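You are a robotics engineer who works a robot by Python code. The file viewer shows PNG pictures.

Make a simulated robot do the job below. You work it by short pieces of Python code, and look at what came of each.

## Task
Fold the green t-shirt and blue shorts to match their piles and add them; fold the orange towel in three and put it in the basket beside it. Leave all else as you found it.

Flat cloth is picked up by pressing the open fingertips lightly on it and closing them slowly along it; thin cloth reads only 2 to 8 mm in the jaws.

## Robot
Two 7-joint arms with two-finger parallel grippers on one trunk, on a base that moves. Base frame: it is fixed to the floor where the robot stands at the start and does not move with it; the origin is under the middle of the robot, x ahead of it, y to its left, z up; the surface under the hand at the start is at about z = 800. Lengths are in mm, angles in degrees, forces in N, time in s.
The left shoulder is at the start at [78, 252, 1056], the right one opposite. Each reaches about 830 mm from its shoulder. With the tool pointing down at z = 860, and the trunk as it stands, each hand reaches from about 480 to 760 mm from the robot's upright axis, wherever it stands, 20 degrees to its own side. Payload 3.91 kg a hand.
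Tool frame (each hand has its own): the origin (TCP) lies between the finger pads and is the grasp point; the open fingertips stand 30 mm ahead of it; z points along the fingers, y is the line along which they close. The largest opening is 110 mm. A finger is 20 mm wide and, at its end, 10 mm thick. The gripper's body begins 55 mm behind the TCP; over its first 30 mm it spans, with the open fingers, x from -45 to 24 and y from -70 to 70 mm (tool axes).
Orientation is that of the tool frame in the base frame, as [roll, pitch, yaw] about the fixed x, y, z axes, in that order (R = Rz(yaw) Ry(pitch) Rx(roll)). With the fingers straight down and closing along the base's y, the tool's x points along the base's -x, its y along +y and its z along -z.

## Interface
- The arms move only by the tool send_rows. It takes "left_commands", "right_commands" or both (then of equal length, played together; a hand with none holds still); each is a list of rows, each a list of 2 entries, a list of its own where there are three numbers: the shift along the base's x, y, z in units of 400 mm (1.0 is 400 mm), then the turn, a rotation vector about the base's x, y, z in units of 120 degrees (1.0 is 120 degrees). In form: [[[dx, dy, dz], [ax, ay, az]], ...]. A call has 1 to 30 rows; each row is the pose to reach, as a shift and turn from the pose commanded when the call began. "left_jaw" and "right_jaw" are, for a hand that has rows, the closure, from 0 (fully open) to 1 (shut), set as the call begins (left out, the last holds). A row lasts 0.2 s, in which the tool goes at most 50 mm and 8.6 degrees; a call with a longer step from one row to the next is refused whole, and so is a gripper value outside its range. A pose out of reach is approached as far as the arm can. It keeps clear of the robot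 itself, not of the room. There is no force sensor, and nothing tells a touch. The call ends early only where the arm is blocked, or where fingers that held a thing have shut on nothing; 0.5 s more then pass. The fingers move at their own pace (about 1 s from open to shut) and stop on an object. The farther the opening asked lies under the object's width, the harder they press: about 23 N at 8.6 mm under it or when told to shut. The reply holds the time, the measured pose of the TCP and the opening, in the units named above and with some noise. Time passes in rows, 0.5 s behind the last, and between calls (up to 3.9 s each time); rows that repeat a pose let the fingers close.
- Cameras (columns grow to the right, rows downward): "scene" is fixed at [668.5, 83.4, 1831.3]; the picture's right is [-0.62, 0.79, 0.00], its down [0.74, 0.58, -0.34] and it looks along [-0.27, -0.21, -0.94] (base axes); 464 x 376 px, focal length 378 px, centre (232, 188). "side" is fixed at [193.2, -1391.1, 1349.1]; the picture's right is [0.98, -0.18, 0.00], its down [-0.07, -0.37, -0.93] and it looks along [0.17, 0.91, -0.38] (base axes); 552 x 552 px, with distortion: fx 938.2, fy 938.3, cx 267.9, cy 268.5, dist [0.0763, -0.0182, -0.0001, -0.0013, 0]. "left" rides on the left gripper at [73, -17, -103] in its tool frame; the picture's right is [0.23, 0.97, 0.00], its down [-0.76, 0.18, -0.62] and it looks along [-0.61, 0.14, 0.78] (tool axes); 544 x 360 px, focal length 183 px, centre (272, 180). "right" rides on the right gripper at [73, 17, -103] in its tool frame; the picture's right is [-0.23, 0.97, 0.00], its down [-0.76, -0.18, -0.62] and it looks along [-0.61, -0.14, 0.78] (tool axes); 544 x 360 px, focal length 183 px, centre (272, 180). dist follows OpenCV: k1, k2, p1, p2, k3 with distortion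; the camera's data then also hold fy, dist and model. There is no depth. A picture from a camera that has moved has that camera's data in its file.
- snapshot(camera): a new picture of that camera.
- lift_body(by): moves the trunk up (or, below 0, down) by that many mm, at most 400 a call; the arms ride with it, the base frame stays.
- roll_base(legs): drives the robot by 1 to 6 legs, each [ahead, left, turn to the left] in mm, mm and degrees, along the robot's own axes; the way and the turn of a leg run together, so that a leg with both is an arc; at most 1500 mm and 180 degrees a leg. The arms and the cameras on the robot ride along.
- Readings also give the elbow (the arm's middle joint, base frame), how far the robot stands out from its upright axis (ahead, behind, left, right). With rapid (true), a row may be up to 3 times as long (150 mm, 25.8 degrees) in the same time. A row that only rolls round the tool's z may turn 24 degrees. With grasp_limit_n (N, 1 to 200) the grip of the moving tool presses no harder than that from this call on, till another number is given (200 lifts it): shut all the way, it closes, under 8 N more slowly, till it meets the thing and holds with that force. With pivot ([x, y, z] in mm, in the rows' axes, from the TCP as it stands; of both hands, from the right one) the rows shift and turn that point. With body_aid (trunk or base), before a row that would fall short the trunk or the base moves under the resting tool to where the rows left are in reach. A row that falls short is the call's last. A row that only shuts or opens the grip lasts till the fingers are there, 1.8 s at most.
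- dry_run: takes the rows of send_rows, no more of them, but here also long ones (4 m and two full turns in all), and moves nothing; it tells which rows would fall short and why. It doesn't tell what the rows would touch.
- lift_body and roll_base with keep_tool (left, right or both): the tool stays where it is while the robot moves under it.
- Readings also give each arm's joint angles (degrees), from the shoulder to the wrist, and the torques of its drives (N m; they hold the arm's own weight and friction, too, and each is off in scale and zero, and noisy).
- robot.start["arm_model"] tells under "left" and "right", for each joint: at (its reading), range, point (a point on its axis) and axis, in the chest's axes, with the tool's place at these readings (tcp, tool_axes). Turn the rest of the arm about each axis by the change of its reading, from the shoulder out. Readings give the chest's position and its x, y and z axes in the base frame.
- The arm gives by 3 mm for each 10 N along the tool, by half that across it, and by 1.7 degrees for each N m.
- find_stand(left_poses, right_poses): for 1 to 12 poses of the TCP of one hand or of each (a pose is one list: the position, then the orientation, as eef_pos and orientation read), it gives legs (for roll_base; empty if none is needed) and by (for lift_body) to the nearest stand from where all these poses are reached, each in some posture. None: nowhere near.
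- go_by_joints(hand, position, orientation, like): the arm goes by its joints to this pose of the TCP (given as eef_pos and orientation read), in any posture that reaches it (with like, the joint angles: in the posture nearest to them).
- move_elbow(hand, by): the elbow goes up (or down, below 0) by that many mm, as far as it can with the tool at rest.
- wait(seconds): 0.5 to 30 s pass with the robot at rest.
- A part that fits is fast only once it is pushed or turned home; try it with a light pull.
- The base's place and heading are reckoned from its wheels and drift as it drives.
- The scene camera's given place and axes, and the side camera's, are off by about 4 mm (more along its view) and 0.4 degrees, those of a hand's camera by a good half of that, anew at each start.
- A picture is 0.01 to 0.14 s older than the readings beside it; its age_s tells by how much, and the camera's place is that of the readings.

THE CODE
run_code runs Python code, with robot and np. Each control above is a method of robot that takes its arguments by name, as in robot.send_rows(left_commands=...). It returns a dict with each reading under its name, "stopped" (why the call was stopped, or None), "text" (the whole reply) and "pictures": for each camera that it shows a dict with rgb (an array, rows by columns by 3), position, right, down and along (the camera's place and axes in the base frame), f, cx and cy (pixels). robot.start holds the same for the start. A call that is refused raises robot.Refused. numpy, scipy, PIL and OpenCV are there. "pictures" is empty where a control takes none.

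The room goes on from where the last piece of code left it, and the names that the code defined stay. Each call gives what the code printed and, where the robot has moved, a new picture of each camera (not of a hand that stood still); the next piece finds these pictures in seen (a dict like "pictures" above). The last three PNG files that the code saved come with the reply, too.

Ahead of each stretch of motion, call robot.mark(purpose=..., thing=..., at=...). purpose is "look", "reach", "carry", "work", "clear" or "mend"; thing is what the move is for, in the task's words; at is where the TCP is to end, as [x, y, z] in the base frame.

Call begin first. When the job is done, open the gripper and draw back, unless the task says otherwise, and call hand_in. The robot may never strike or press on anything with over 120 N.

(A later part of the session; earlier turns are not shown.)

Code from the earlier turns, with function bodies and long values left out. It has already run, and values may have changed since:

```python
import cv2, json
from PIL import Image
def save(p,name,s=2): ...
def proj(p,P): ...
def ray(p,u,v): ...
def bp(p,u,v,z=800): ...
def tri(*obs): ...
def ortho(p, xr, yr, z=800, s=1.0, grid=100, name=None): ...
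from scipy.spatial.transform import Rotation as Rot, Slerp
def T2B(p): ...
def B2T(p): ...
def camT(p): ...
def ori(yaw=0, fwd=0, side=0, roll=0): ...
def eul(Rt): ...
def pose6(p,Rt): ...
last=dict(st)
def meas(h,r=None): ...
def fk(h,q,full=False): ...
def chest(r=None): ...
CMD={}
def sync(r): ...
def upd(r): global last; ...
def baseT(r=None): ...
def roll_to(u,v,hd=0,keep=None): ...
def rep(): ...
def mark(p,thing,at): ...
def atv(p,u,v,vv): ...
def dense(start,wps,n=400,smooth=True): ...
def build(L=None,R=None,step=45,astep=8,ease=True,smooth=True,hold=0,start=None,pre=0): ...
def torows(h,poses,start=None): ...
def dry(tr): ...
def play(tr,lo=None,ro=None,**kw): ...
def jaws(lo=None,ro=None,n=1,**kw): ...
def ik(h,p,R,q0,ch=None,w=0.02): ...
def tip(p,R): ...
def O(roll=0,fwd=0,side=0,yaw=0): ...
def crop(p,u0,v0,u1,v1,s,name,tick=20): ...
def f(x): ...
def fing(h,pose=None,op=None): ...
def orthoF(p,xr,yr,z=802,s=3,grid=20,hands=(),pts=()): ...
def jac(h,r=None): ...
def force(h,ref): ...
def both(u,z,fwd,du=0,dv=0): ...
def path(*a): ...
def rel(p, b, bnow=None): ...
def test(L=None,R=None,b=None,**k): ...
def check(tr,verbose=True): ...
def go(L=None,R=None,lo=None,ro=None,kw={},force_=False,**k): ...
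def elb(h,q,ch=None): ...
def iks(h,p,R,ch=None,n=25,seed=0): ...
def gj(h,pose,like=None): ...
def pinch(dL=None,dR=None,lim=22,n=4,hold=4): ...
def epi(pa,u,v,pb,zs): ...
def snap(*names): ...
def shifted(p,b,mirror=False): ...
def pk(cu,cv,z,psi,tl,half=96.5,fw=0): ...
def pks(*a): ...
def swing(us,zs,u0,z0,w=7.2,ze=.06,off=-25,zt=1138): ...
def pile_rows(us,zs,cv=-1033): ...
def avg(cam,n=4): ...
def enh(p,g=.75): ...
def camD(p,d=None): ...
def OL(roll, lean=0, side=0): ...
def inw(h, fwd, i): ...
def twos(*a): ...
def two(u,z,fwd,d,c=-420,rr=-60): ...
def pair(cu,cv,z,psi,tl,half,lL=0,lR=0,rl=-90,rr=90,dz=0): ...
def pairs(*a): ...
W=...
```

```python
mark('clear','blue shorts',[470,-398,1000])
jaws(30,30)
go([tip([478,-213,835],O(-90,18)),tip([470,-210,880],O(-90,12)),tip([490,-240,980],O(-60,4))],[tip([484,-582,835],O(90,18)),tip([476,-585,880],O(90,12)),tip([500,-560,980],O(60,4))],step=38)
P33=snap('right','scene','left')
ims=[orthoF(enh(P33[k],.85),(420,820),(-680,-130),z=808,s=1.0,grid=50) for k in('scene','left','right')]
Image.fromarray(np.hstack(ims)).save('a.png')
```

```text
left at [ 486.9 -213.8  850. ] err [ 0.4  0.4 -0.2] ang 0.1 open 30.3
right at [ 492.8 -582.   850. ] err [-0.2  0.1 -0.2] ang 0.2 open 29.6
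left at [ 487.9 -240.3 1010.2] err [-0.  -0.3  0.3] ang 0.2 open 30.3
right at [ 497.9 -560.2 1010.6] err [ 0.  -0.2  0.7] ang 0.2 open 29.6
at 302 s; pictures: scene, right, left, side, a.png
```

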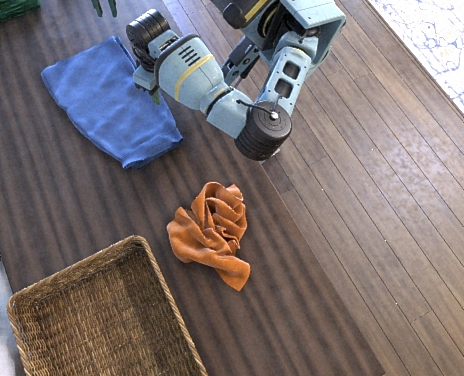

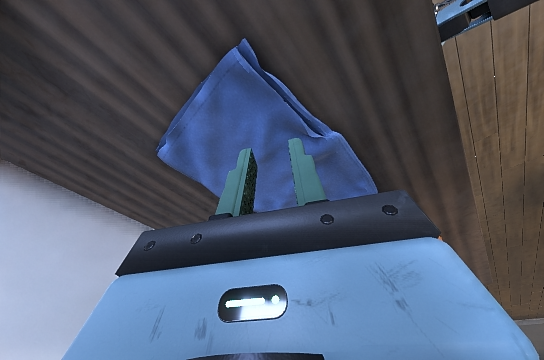

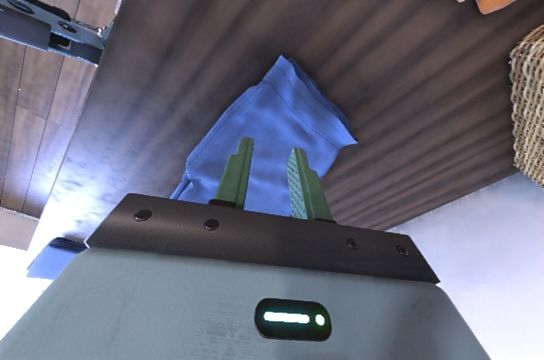

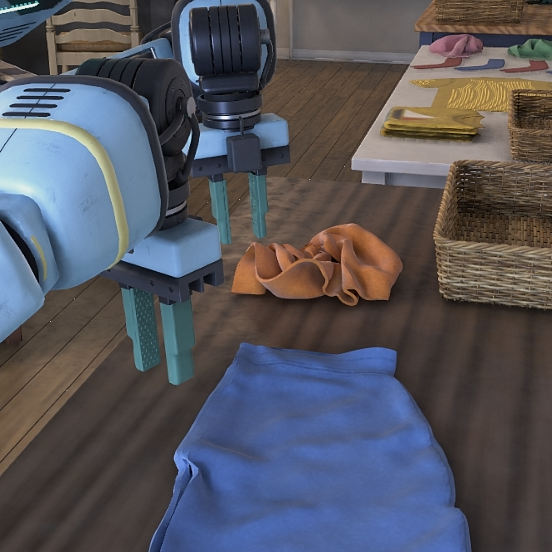

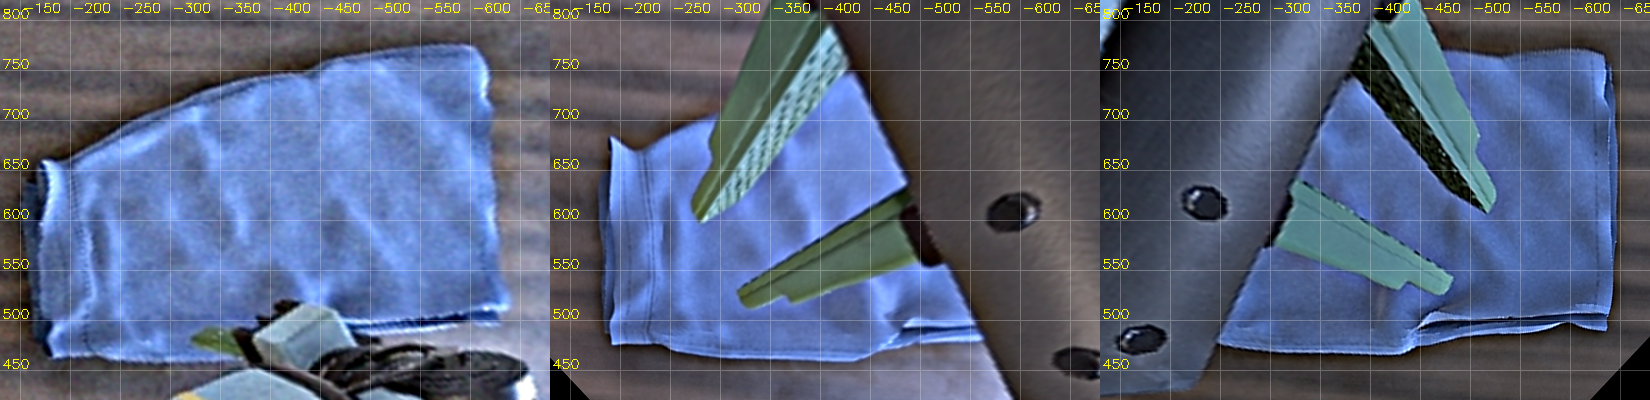

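```python
RL=O(0,0);RR=O(180,8)
mark('reach','blue shorts',[505,-453,832])
go([tip([495,-380,940],O(-20,2)),tip([507,-453,860],RL)],[tip([660,-500,950],O(130,8)),tip([724,-453,860],RR)],lo=50,ro=50)
P34=snap('left','right')
b=orthoF(enh(P34['left'],.85),(440,800),(-660,-160),z=808,s=1.6,grid=50,hands=['left'])
c=orthoF(enh(P34['right'],.85),(440,800),(-660,-160),z=808,s=1.6,grid=50,hands=['right'])
Image.fromarray(np.hstack([b,c])).save('a.png')
```

```text
left at [ 507.1 -452.7  890.7] err [0.1 0.3 0.7] ang 0.2 open 50.3
right at [ 720.1 -453.1  890.4] err [ 0.3 -0.1  0.7] ang 0.1 open 50.5
at 306 s; pictures: scene, right, left, side, a.png
```

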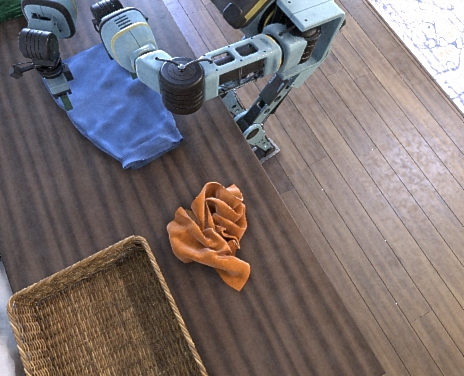

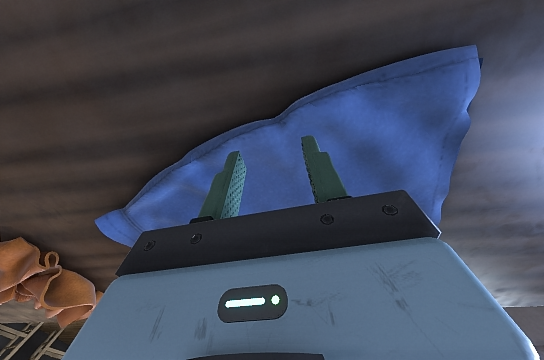

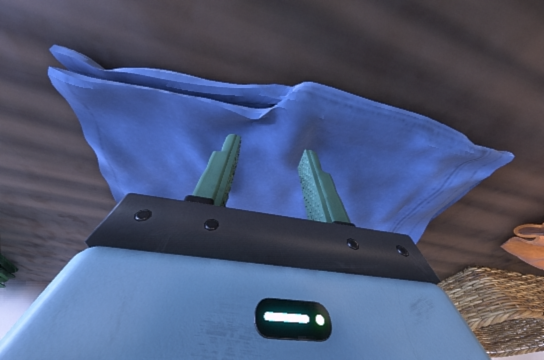

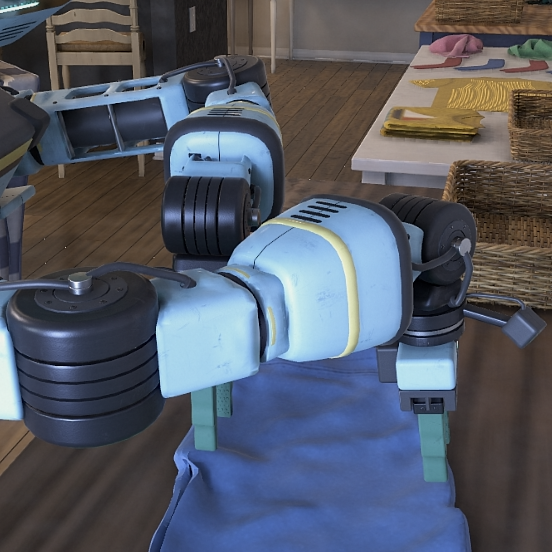

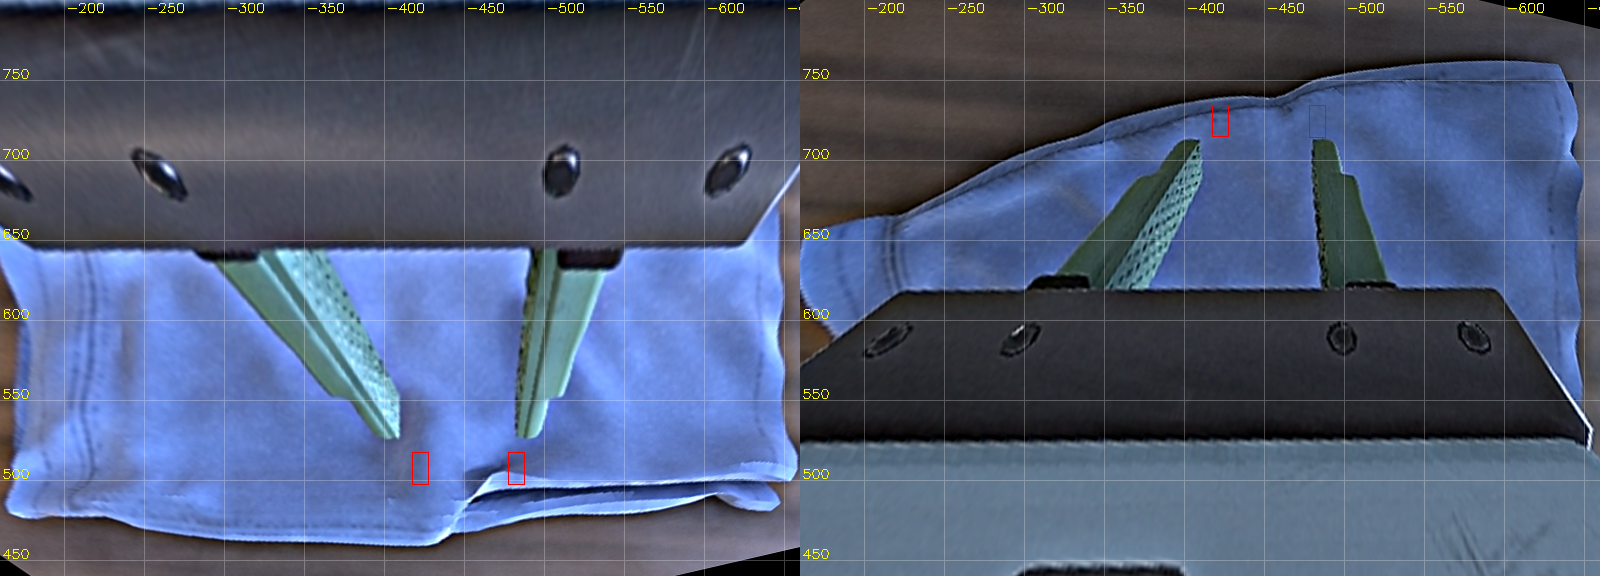

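```python
RL=O(0,2);RR=O(180,5)
go([tip([518,-451,825],RL)],[tip([712,-451,825],RR)],step=25);ref=dict(last)
go([tip([518,-451,802],RL)],[tip([712,-451,804],RR)],step=10);print(force('left',ref),force('right',ref))
```

```text
left at [ 517.1 -450.3  855.2] err [0.1 0.7 0.2] ang 0.2 open 50.3
right at [ 708.9 -451.   855.1] err [-0.5 -0.   0.2] ang 0.3 open 50.5
left at [ 516.5 -450.7  833.4] err [-0.5  0.3  1.4] ang 0.3 open 50.2
right at [ 709.2 -451.   836.6] err [-0.2 -0.   2.7] ang 0.2 open 50.3
[-0.8  2.7  4. ] [-0.  -1.3  6.1]
at 308 s; pictures: scene, right, left, side
```

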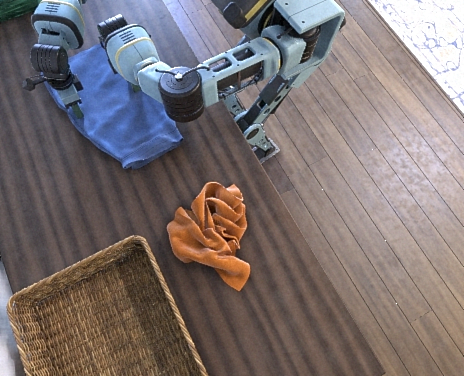

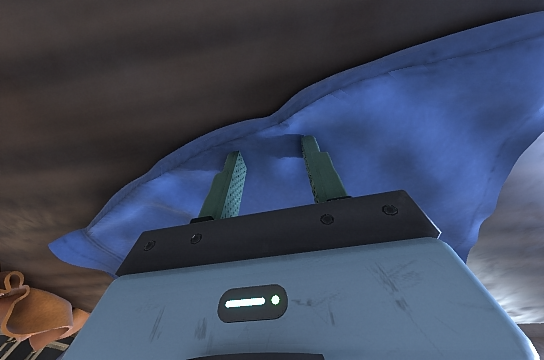

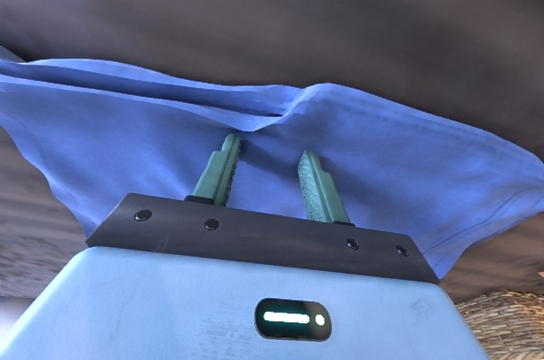

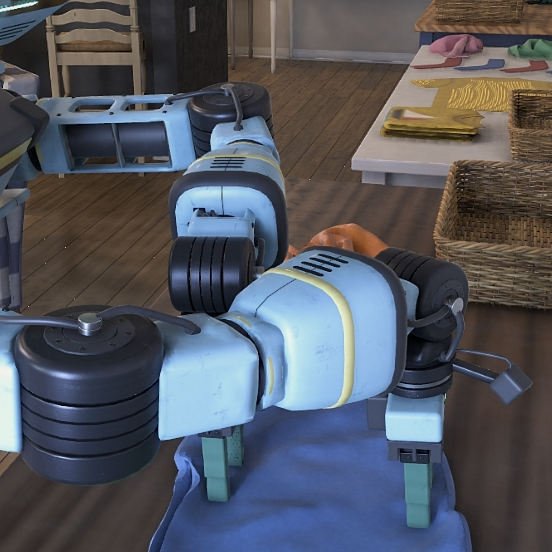

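```python
pinch([0,0,-1.5],[0,0,-.5],n=1,hold=8);
```

```text
left at [ 516.6 -451.2  833.2] err [-0.3 -0.2  2.7] ang 0.2 open 9.7
right at [ 709.  -450.7  836.8] err [-0.4  0.3  3.4] ang 0.4 open 7.0
at 310 s; pictures: scene, right, left, side
```

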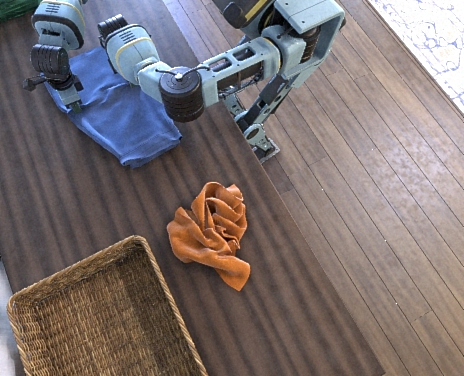

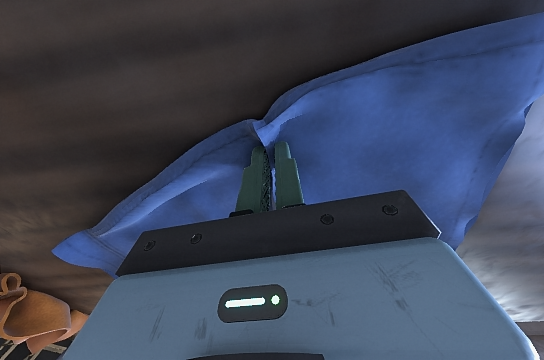

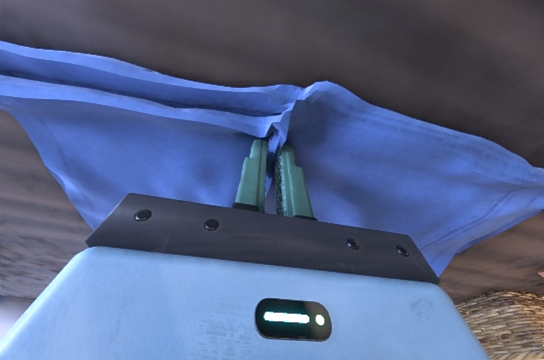

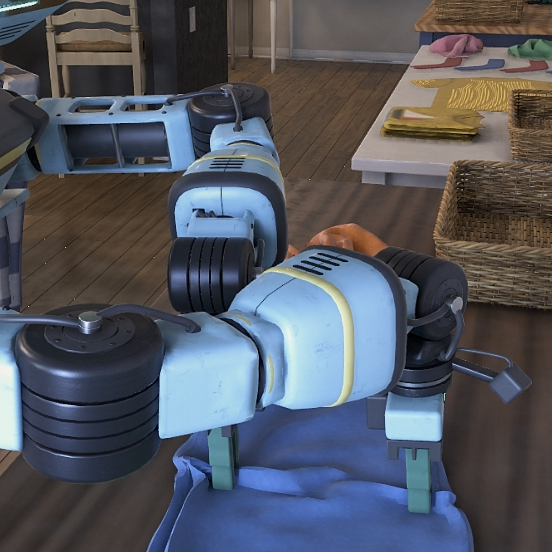

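```python
mark('carry','blue shorts',[360,-1040,860])
go([tip([518,-451,865],RL)],[tip([712,-451,865],RR)],step=18,kw=dict(grasp_limit_n=200))
```

```text
left at [ 517.1 -450.   894.9] err [ 0.1  1.  -0.1] ang 0.1 open 9.4
right at [ 708.7 -450.8  894.8] err [-0.7  0.2 -0.1] ang 0.2 open 2.6
at 311 s; pictures: scene, right, left, side
```

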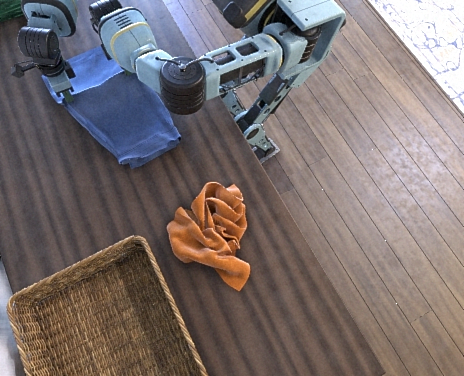

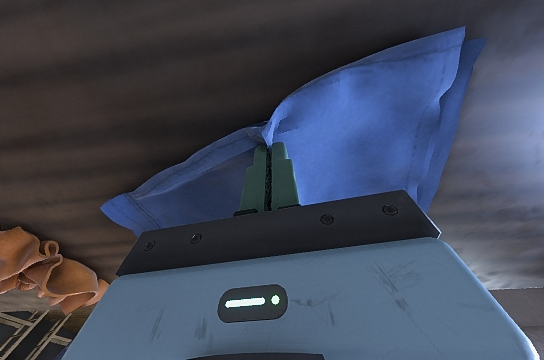

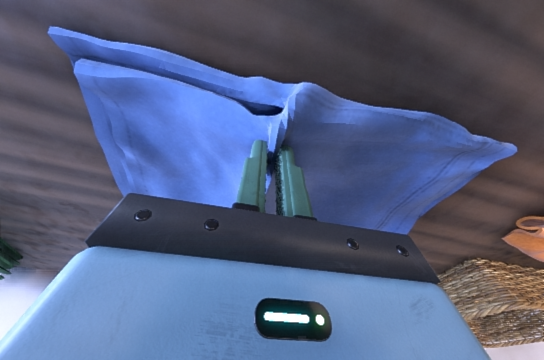

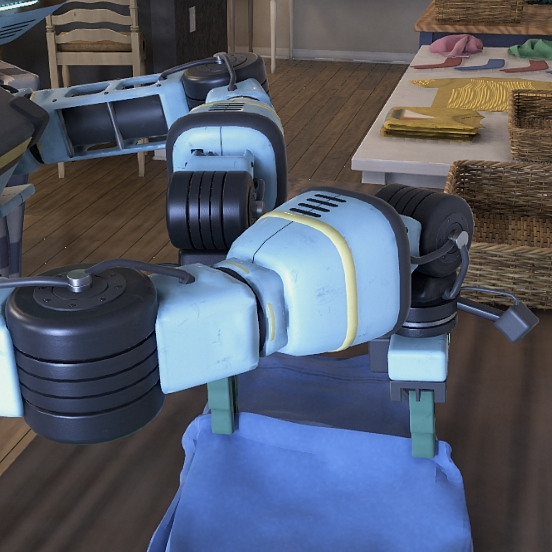

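```python
mark('mend','blue shorts',[600,-300,950])
go([tip([518,-451,820],RL)],[tip([712,-451,822],RR)],step=18)
jaws(45,45)
go([tip([518,-451,860],RL),tip([505,-420,920],O(0,4))],[tip([712,-451,860],RR),tip([690,-420,920],O(180,5))],step=35)
roll_to(50,-205,1.5)
P35=snap('scene','left','right')
ims=[orthoF(enh(P35[k],.85),(420,820),(-680,-130),z=808,s=1.0,grid=50) for k in('scene','left','right')]
Image.fromarray(np.hstack(ims)).save('a.png')
```

```text
left at [ 516.5 -450.7  849.9] err [-0.5  0.3 -0.1] ang 0.2 open 9.4
right at [ 709.6 -451.3  852.3] err [ 0.2 -0.3  0.4] ang 0.2 open 2.6
left at [ 516.4 -450.7  850. ] err [-0.6  0.3  0. ] ang 0.2 open 45.4
right at [ 708.8 -451.   852.1] err [-0.6  0.   0.2] ang 0.2 open 45.1
left at [ 502.8 -419.9  949.7] err [-0.1  0.1 -0.2] ang 0.3 open 45.4
right at [ 687.2 -420.2  949.7] err [-0.1 -0.2 -0.2] ang 0.3 open 45.1
base [  50.3 -201.1    1.3] None
at 317 s; pictures: scene, right, left, side, a.png
```

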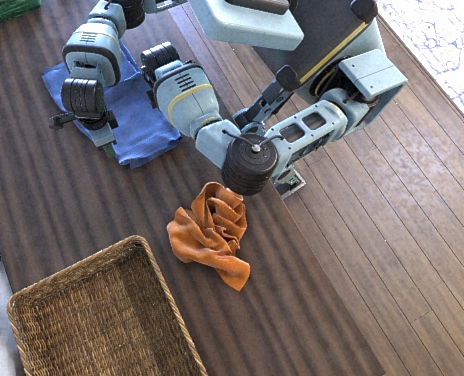

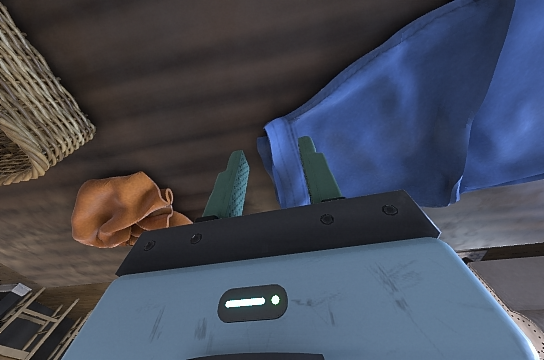

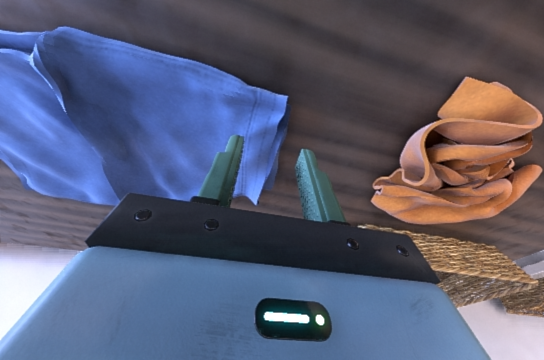

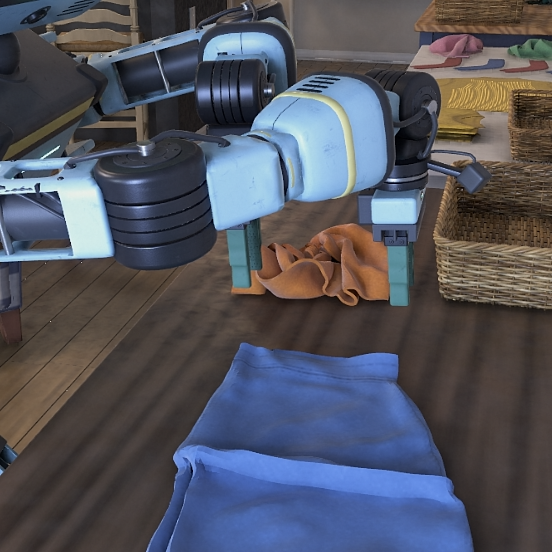

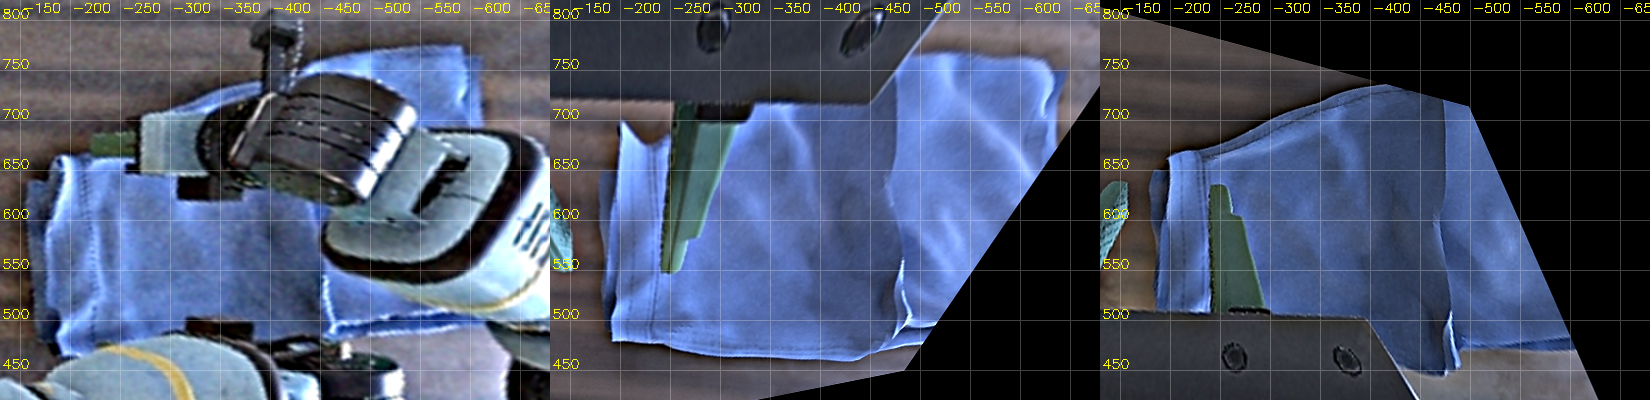

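```python
RL=O(0,11,-4);RR=O(180,-2,-4)
mark('reach','blue shorts',[497,-208,832])
go([tip([490,-205,880],RL),tip([497,-208,825],RL)],[tip([650,-202,880],RR),tip([633,-201,828],RR)],lo=52,ro=54,step=30);ref=dict(last)
P36=snap('left','right')
b=orthoF(enh(P36['left'],.85),(450,690),(-280,-140),z=808,s=3,grid=20,hands=['left'])
c=orthoF(enh(P36['right'],.85),(450,690),(-280,-140),z=808,s=3,grid=20,hands=['right'])
Image.fromarray(np.hstack([b,c])).save('a.png')
```

```text
left at [ 491.1 -206.   854.3] err [-0.2 -0.1 -0.1] ang 0.2 open 52.4
right at [ 633.8 -199.7  857.1] err [-0.2 -0.8 -0.8] ang 0.3 open 54.1
at 319 s; pictures: scene, right, left, side, a.png
```

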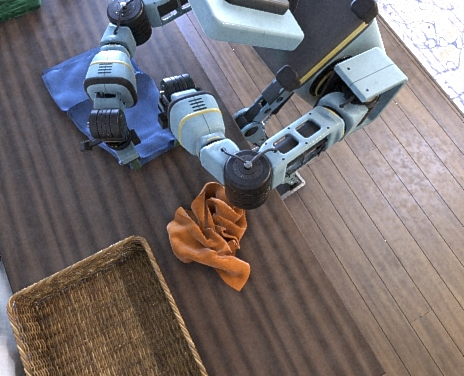

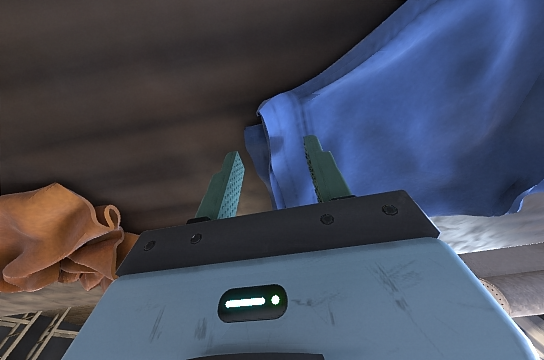

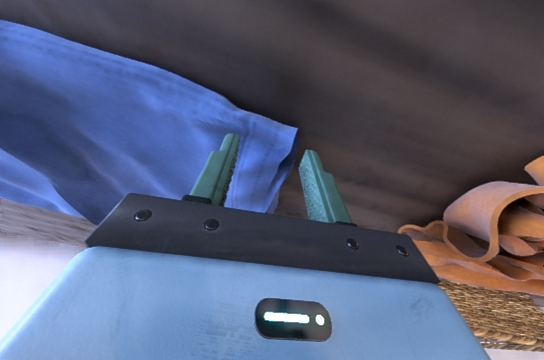

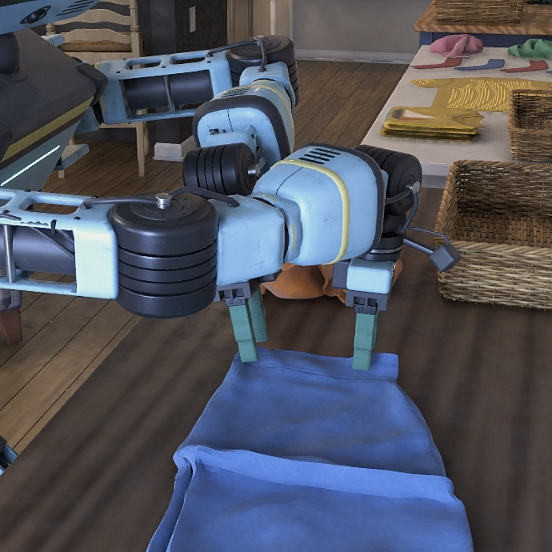

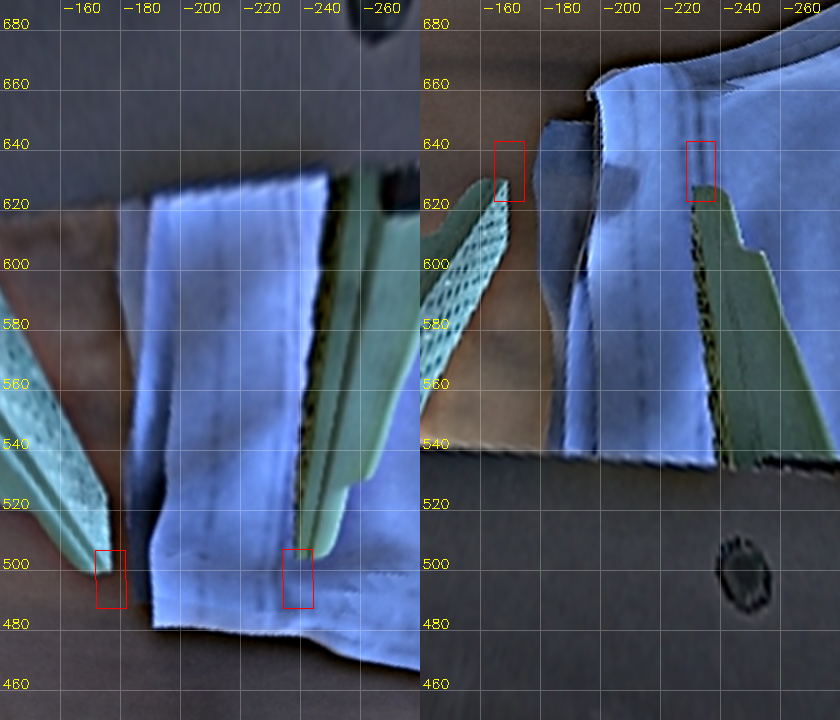

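```python
go([tip([500,-205,801.5],RL)],[tip([633,-200,803],RR)],step=10);print(force('left',ref),force('right',ref))
e=[meas(h)[0][2]-CMD[h][0][2] for h in('left','right')];print(e)
pinch([0,-16,-1-max(0,2-e[0])],[0,-16,-1-max(0,2-e[1])],n=5,hold=4);
```

```text
left at [ 493.5 -203.1  832.4] err [-0.8 -0.1  1.5] ang 0.3 open 52.5
right at [ 633.7 -198.2  834.9] err [-0.3 -0.3  2. ] ang 0.3 open 54.1
[-1.6  2.2  6. ] [ 0.4 -1.2  6.4]
[np.float64(1.5229203310441335), np.float64(1.991309164189488)]
left at [ 493.9 -217.7  833.4] err [-0.4  1.2  4. ] ang 0.6 open 7.1
right at [ 633.2 -212.   836.2] err [-0.8  1.9  4.3] ang 0.4 open 7.7
at 322 s; pictures: scene, right, left, side
```

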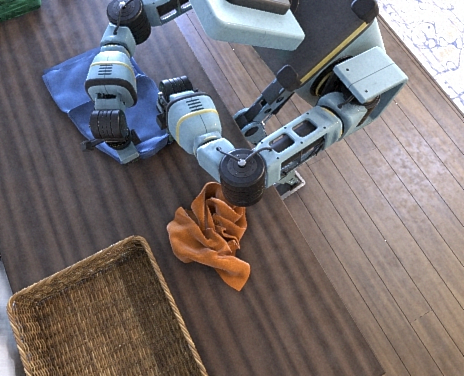

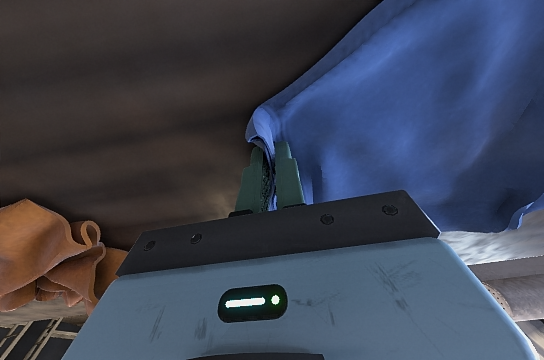

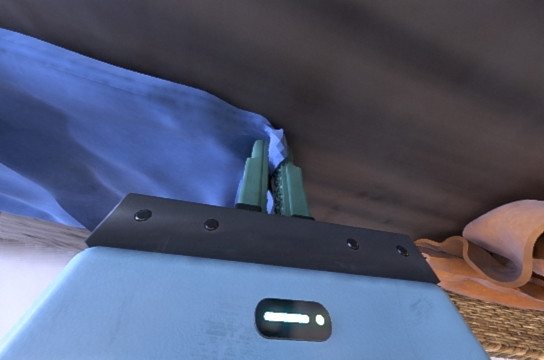

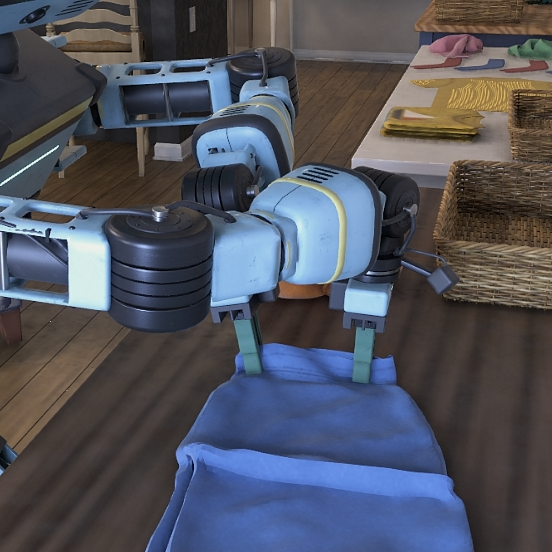

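```python
W=pairs((567,-222,860,90,-2,67,11,3),(570,-225,960,84,3,67.5,11,6),(590,-215,1080,55,18,68,10,9),(600,-205,1200,20,38,68,10,10),(600,-200,1295,1,55,68,10,10))
mark('carry','blue shorts',[560,-1000,860])
go(*W,step=30,astep=6,kw=dict(grasp_limit_n=200)); rep()
```

```text
23 rows left hand would fall short: row 12, 13, 14, 15, 16, 17, 18, 19, 20, 21, 22, 23 (row 12: the arm would meet the robot's body; short by 21.0 mm and 6.0 degrees; another posture of the arm reaches the last pose; with body_aid the robot looks for a place from which the rows are in reach)
Traceback (most recent call last):
  File "code136", line 4, in <module>
    go(*W,step=30,astep=6,kw=dict(grasp_limit_n=200)); rep()
    ~~^^^^^^^^^^^^^^^^^^^^^^^^^^^^^^^^^^^^^^^^^^^^^^^
  File "code25", line 10, in go
    if not check(tr) and not force_: raise RuntimeError('not in reach; nothing moved')
                                     ^^^^^^^^^^^^^^^^^^^^^^^^^^^^^^^^^^^^^^^^^^^^^^^^^
RuntimeError: not in reach; nothing moved
at 322 s; pictures: scene, side
```

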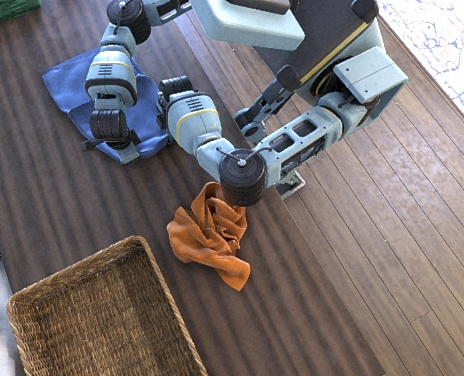

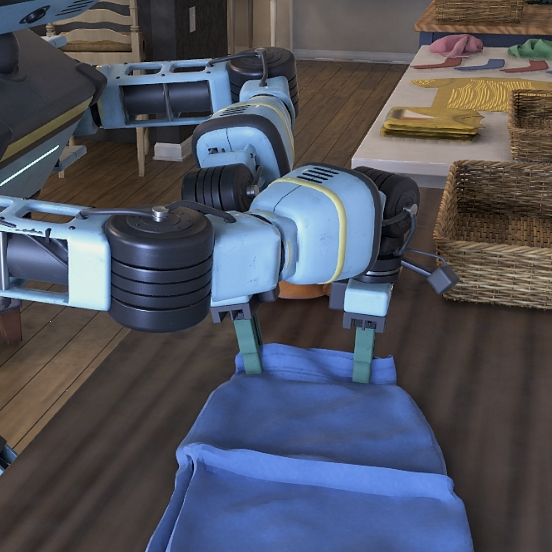

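```python
import inspect
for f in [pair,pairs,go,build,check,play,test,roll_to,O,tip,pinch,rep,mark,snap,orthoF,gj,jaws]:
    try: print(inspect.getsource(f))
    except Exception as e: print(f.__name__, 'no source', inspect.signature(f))
rep()
P=snap('scene','side','left','right')
print(type(P))
```

```text
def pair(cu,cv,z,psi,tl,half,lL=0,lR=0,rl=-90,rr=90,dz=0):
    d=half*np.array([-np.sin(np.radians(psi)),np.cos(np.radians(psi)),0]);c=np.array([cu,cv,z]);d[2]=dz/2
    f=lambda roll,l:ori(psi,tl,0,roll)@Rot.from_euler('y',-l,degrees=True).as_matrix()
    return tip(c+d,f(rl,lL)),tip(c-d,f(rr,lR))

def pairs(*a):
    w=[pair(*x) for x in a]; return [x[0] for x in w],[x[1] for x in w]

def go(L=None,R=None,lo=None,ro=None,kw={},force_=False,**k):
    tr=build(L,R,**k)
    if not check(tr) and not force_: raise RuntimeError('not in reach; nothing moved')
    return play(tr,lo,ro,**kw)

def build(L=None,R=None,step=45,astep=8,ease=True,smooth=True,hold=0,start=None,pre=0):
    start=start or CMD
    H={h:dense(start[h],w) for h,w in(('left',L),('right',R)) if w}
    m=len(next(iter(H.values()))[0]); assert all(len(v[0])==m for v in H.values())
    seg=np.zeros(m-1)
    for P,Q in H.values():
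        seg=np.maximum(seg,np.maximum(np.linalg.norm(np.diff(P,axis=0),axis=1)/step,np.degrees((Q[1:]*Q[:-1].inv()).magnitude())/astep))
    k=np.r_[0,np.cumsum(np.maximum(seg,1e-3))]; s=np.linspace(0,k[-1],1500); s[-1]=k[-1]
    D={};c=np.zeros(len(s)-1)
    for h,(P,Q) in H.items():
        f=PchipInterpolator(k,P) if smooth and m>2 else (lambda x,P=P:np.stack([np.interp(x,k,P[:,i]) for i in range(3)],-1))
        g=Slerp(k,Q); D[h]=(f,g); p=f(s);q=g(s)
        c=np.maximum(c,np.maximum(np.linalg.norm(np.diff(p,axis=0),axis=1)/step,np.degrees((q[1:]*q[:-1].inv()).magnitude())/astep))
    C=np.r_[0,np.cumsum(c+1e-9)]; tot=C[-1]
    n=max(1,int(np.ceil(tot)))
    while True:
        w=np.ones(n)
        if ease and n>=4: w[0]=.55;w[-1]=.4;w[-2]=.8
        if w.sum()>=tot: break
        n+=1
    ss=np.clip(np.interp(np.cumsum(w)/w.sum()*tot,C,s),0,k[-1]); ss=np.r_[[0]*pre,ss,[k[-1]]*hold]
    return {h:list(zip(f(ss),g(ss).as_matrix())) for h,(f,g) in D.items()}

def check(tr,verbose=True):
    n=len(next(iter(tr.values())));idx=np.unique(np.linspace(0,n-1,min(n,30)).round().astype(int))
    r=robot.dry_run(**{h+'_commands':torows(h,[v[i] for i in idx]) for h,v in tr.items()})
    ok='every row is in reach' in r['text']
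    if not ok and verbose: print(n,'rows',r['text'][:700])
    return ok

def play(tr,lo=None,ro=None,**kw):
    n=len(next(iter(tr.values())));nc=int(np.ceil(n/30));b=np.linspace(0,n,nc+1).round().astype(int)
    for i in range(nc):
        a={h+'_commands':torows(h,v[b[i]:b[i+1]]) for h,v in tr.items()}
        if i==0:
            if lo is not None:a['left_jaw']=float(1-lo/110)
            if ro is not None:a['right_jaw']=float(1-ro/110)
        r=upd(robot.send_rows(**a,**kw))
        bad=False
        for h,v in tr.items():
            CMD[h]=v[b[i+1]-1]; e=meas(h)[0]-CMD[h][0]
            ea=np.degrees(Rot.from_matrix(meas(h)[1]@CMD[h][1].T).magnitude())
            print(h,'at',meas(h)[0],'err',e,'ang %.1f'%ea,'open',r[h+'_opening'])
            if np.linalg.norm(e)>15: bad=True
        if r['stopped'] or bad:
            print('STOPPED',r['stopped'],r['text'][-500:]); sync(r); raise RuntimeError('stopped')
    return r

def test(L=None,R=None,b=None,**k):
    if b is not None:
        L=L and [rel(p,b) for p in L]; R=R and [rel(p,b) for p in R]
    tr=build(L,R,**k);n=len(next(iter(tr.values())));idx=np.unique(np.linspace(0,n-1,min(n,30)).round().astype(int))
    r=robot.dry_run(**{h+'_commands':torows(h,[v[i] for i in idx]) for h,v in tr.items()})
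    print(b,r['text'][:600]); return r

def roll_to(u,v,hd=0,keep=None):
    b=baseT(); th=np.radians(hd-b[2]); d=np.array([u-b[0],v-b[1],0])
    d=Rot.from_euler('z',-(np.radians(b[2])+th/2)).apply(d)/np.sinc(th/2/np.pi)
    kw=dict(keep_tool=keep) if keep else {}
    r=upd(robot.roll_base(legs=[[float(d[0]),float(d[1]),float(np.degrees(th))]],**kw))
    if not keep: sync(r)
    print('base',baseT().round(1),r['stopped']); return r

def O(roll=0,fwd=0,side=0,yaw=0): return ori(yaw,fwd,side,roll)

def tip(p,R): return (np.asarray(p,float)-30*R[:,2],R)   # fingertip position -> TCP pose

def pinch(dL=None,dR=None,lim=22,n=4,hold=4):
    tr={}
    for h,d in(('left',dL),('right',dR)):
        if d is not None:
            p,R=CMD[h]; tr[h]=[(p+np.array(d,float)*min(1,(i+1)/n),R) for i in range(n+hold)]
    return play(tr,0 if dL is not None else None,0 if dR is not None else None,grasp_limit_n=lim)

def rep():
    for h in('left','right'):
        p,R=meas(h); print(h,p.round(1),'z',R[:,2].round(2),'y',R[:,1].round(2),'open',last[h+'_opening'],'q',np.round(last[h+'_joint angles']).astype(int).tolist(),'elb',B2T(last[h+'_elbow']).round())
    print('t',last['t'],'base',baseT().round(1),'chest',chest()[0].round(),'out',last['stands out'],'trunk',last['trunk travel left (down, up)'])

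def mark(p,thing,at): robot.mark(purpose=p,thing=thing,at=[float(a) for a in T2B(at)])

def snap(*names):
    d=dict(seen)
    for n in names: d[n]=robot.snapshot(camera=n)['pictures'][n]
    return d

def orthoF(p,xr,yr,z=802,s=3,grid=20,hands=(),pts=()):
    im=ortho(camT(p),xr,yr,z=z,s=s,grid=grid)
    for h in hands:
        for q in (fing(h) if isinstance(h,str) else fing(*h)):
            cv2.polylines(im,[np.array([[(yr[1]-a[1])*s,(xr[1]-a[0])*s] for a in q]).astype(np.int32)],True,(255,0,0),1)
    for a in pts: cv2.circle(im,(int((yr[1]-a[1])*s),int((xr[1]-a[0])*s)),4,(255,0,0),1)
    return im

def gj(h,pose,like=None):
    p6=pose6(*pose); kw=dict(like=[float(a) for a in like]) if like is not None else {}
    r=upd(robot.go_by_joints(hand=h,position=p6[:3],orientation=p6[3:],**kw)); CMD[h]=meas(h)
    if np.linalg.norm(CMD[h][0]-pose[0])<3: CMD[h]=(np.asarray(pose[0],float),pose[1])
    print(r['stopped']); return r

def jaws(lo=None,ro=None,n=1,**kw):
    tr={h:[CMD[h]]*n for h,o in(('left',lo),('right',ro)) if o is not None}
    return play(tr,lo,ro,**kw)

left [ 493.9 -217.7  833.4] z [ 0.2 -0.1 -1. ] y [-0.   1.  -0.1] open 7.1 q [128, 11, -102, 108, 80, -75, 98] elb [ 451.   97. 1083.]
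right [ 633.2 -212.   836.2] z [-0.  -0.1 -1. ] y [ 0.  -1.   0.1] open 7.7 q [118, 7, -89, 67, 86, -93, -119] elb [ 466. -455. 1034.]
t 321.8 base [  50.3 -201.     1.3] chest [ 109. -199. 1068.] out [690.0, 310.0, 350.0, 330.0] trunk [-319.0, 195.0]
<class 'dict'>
at 322 s; pictures: none, as the robot has not moved
```

```python
save(cv2.resize(P['scene']['rgb'],None,fx=2,fy=2,interpolation=cv2.INTER_CUBIC),'a.png')
save(cv2.resize(P['side']['rgb'],None,fx=1.6,fy=1.6,interpolation=cv2.INTER_CUBIC),'b.png')
save(np.vstack([cv2.resize(P[h]['rgb'],None,fx=1.6,fy=1.6,interpolation=cv2.INTER_CUBIC) for h in ('left','right')]),'c.png')
```

```text
at 322 s; pictures: a.png, b.png
```

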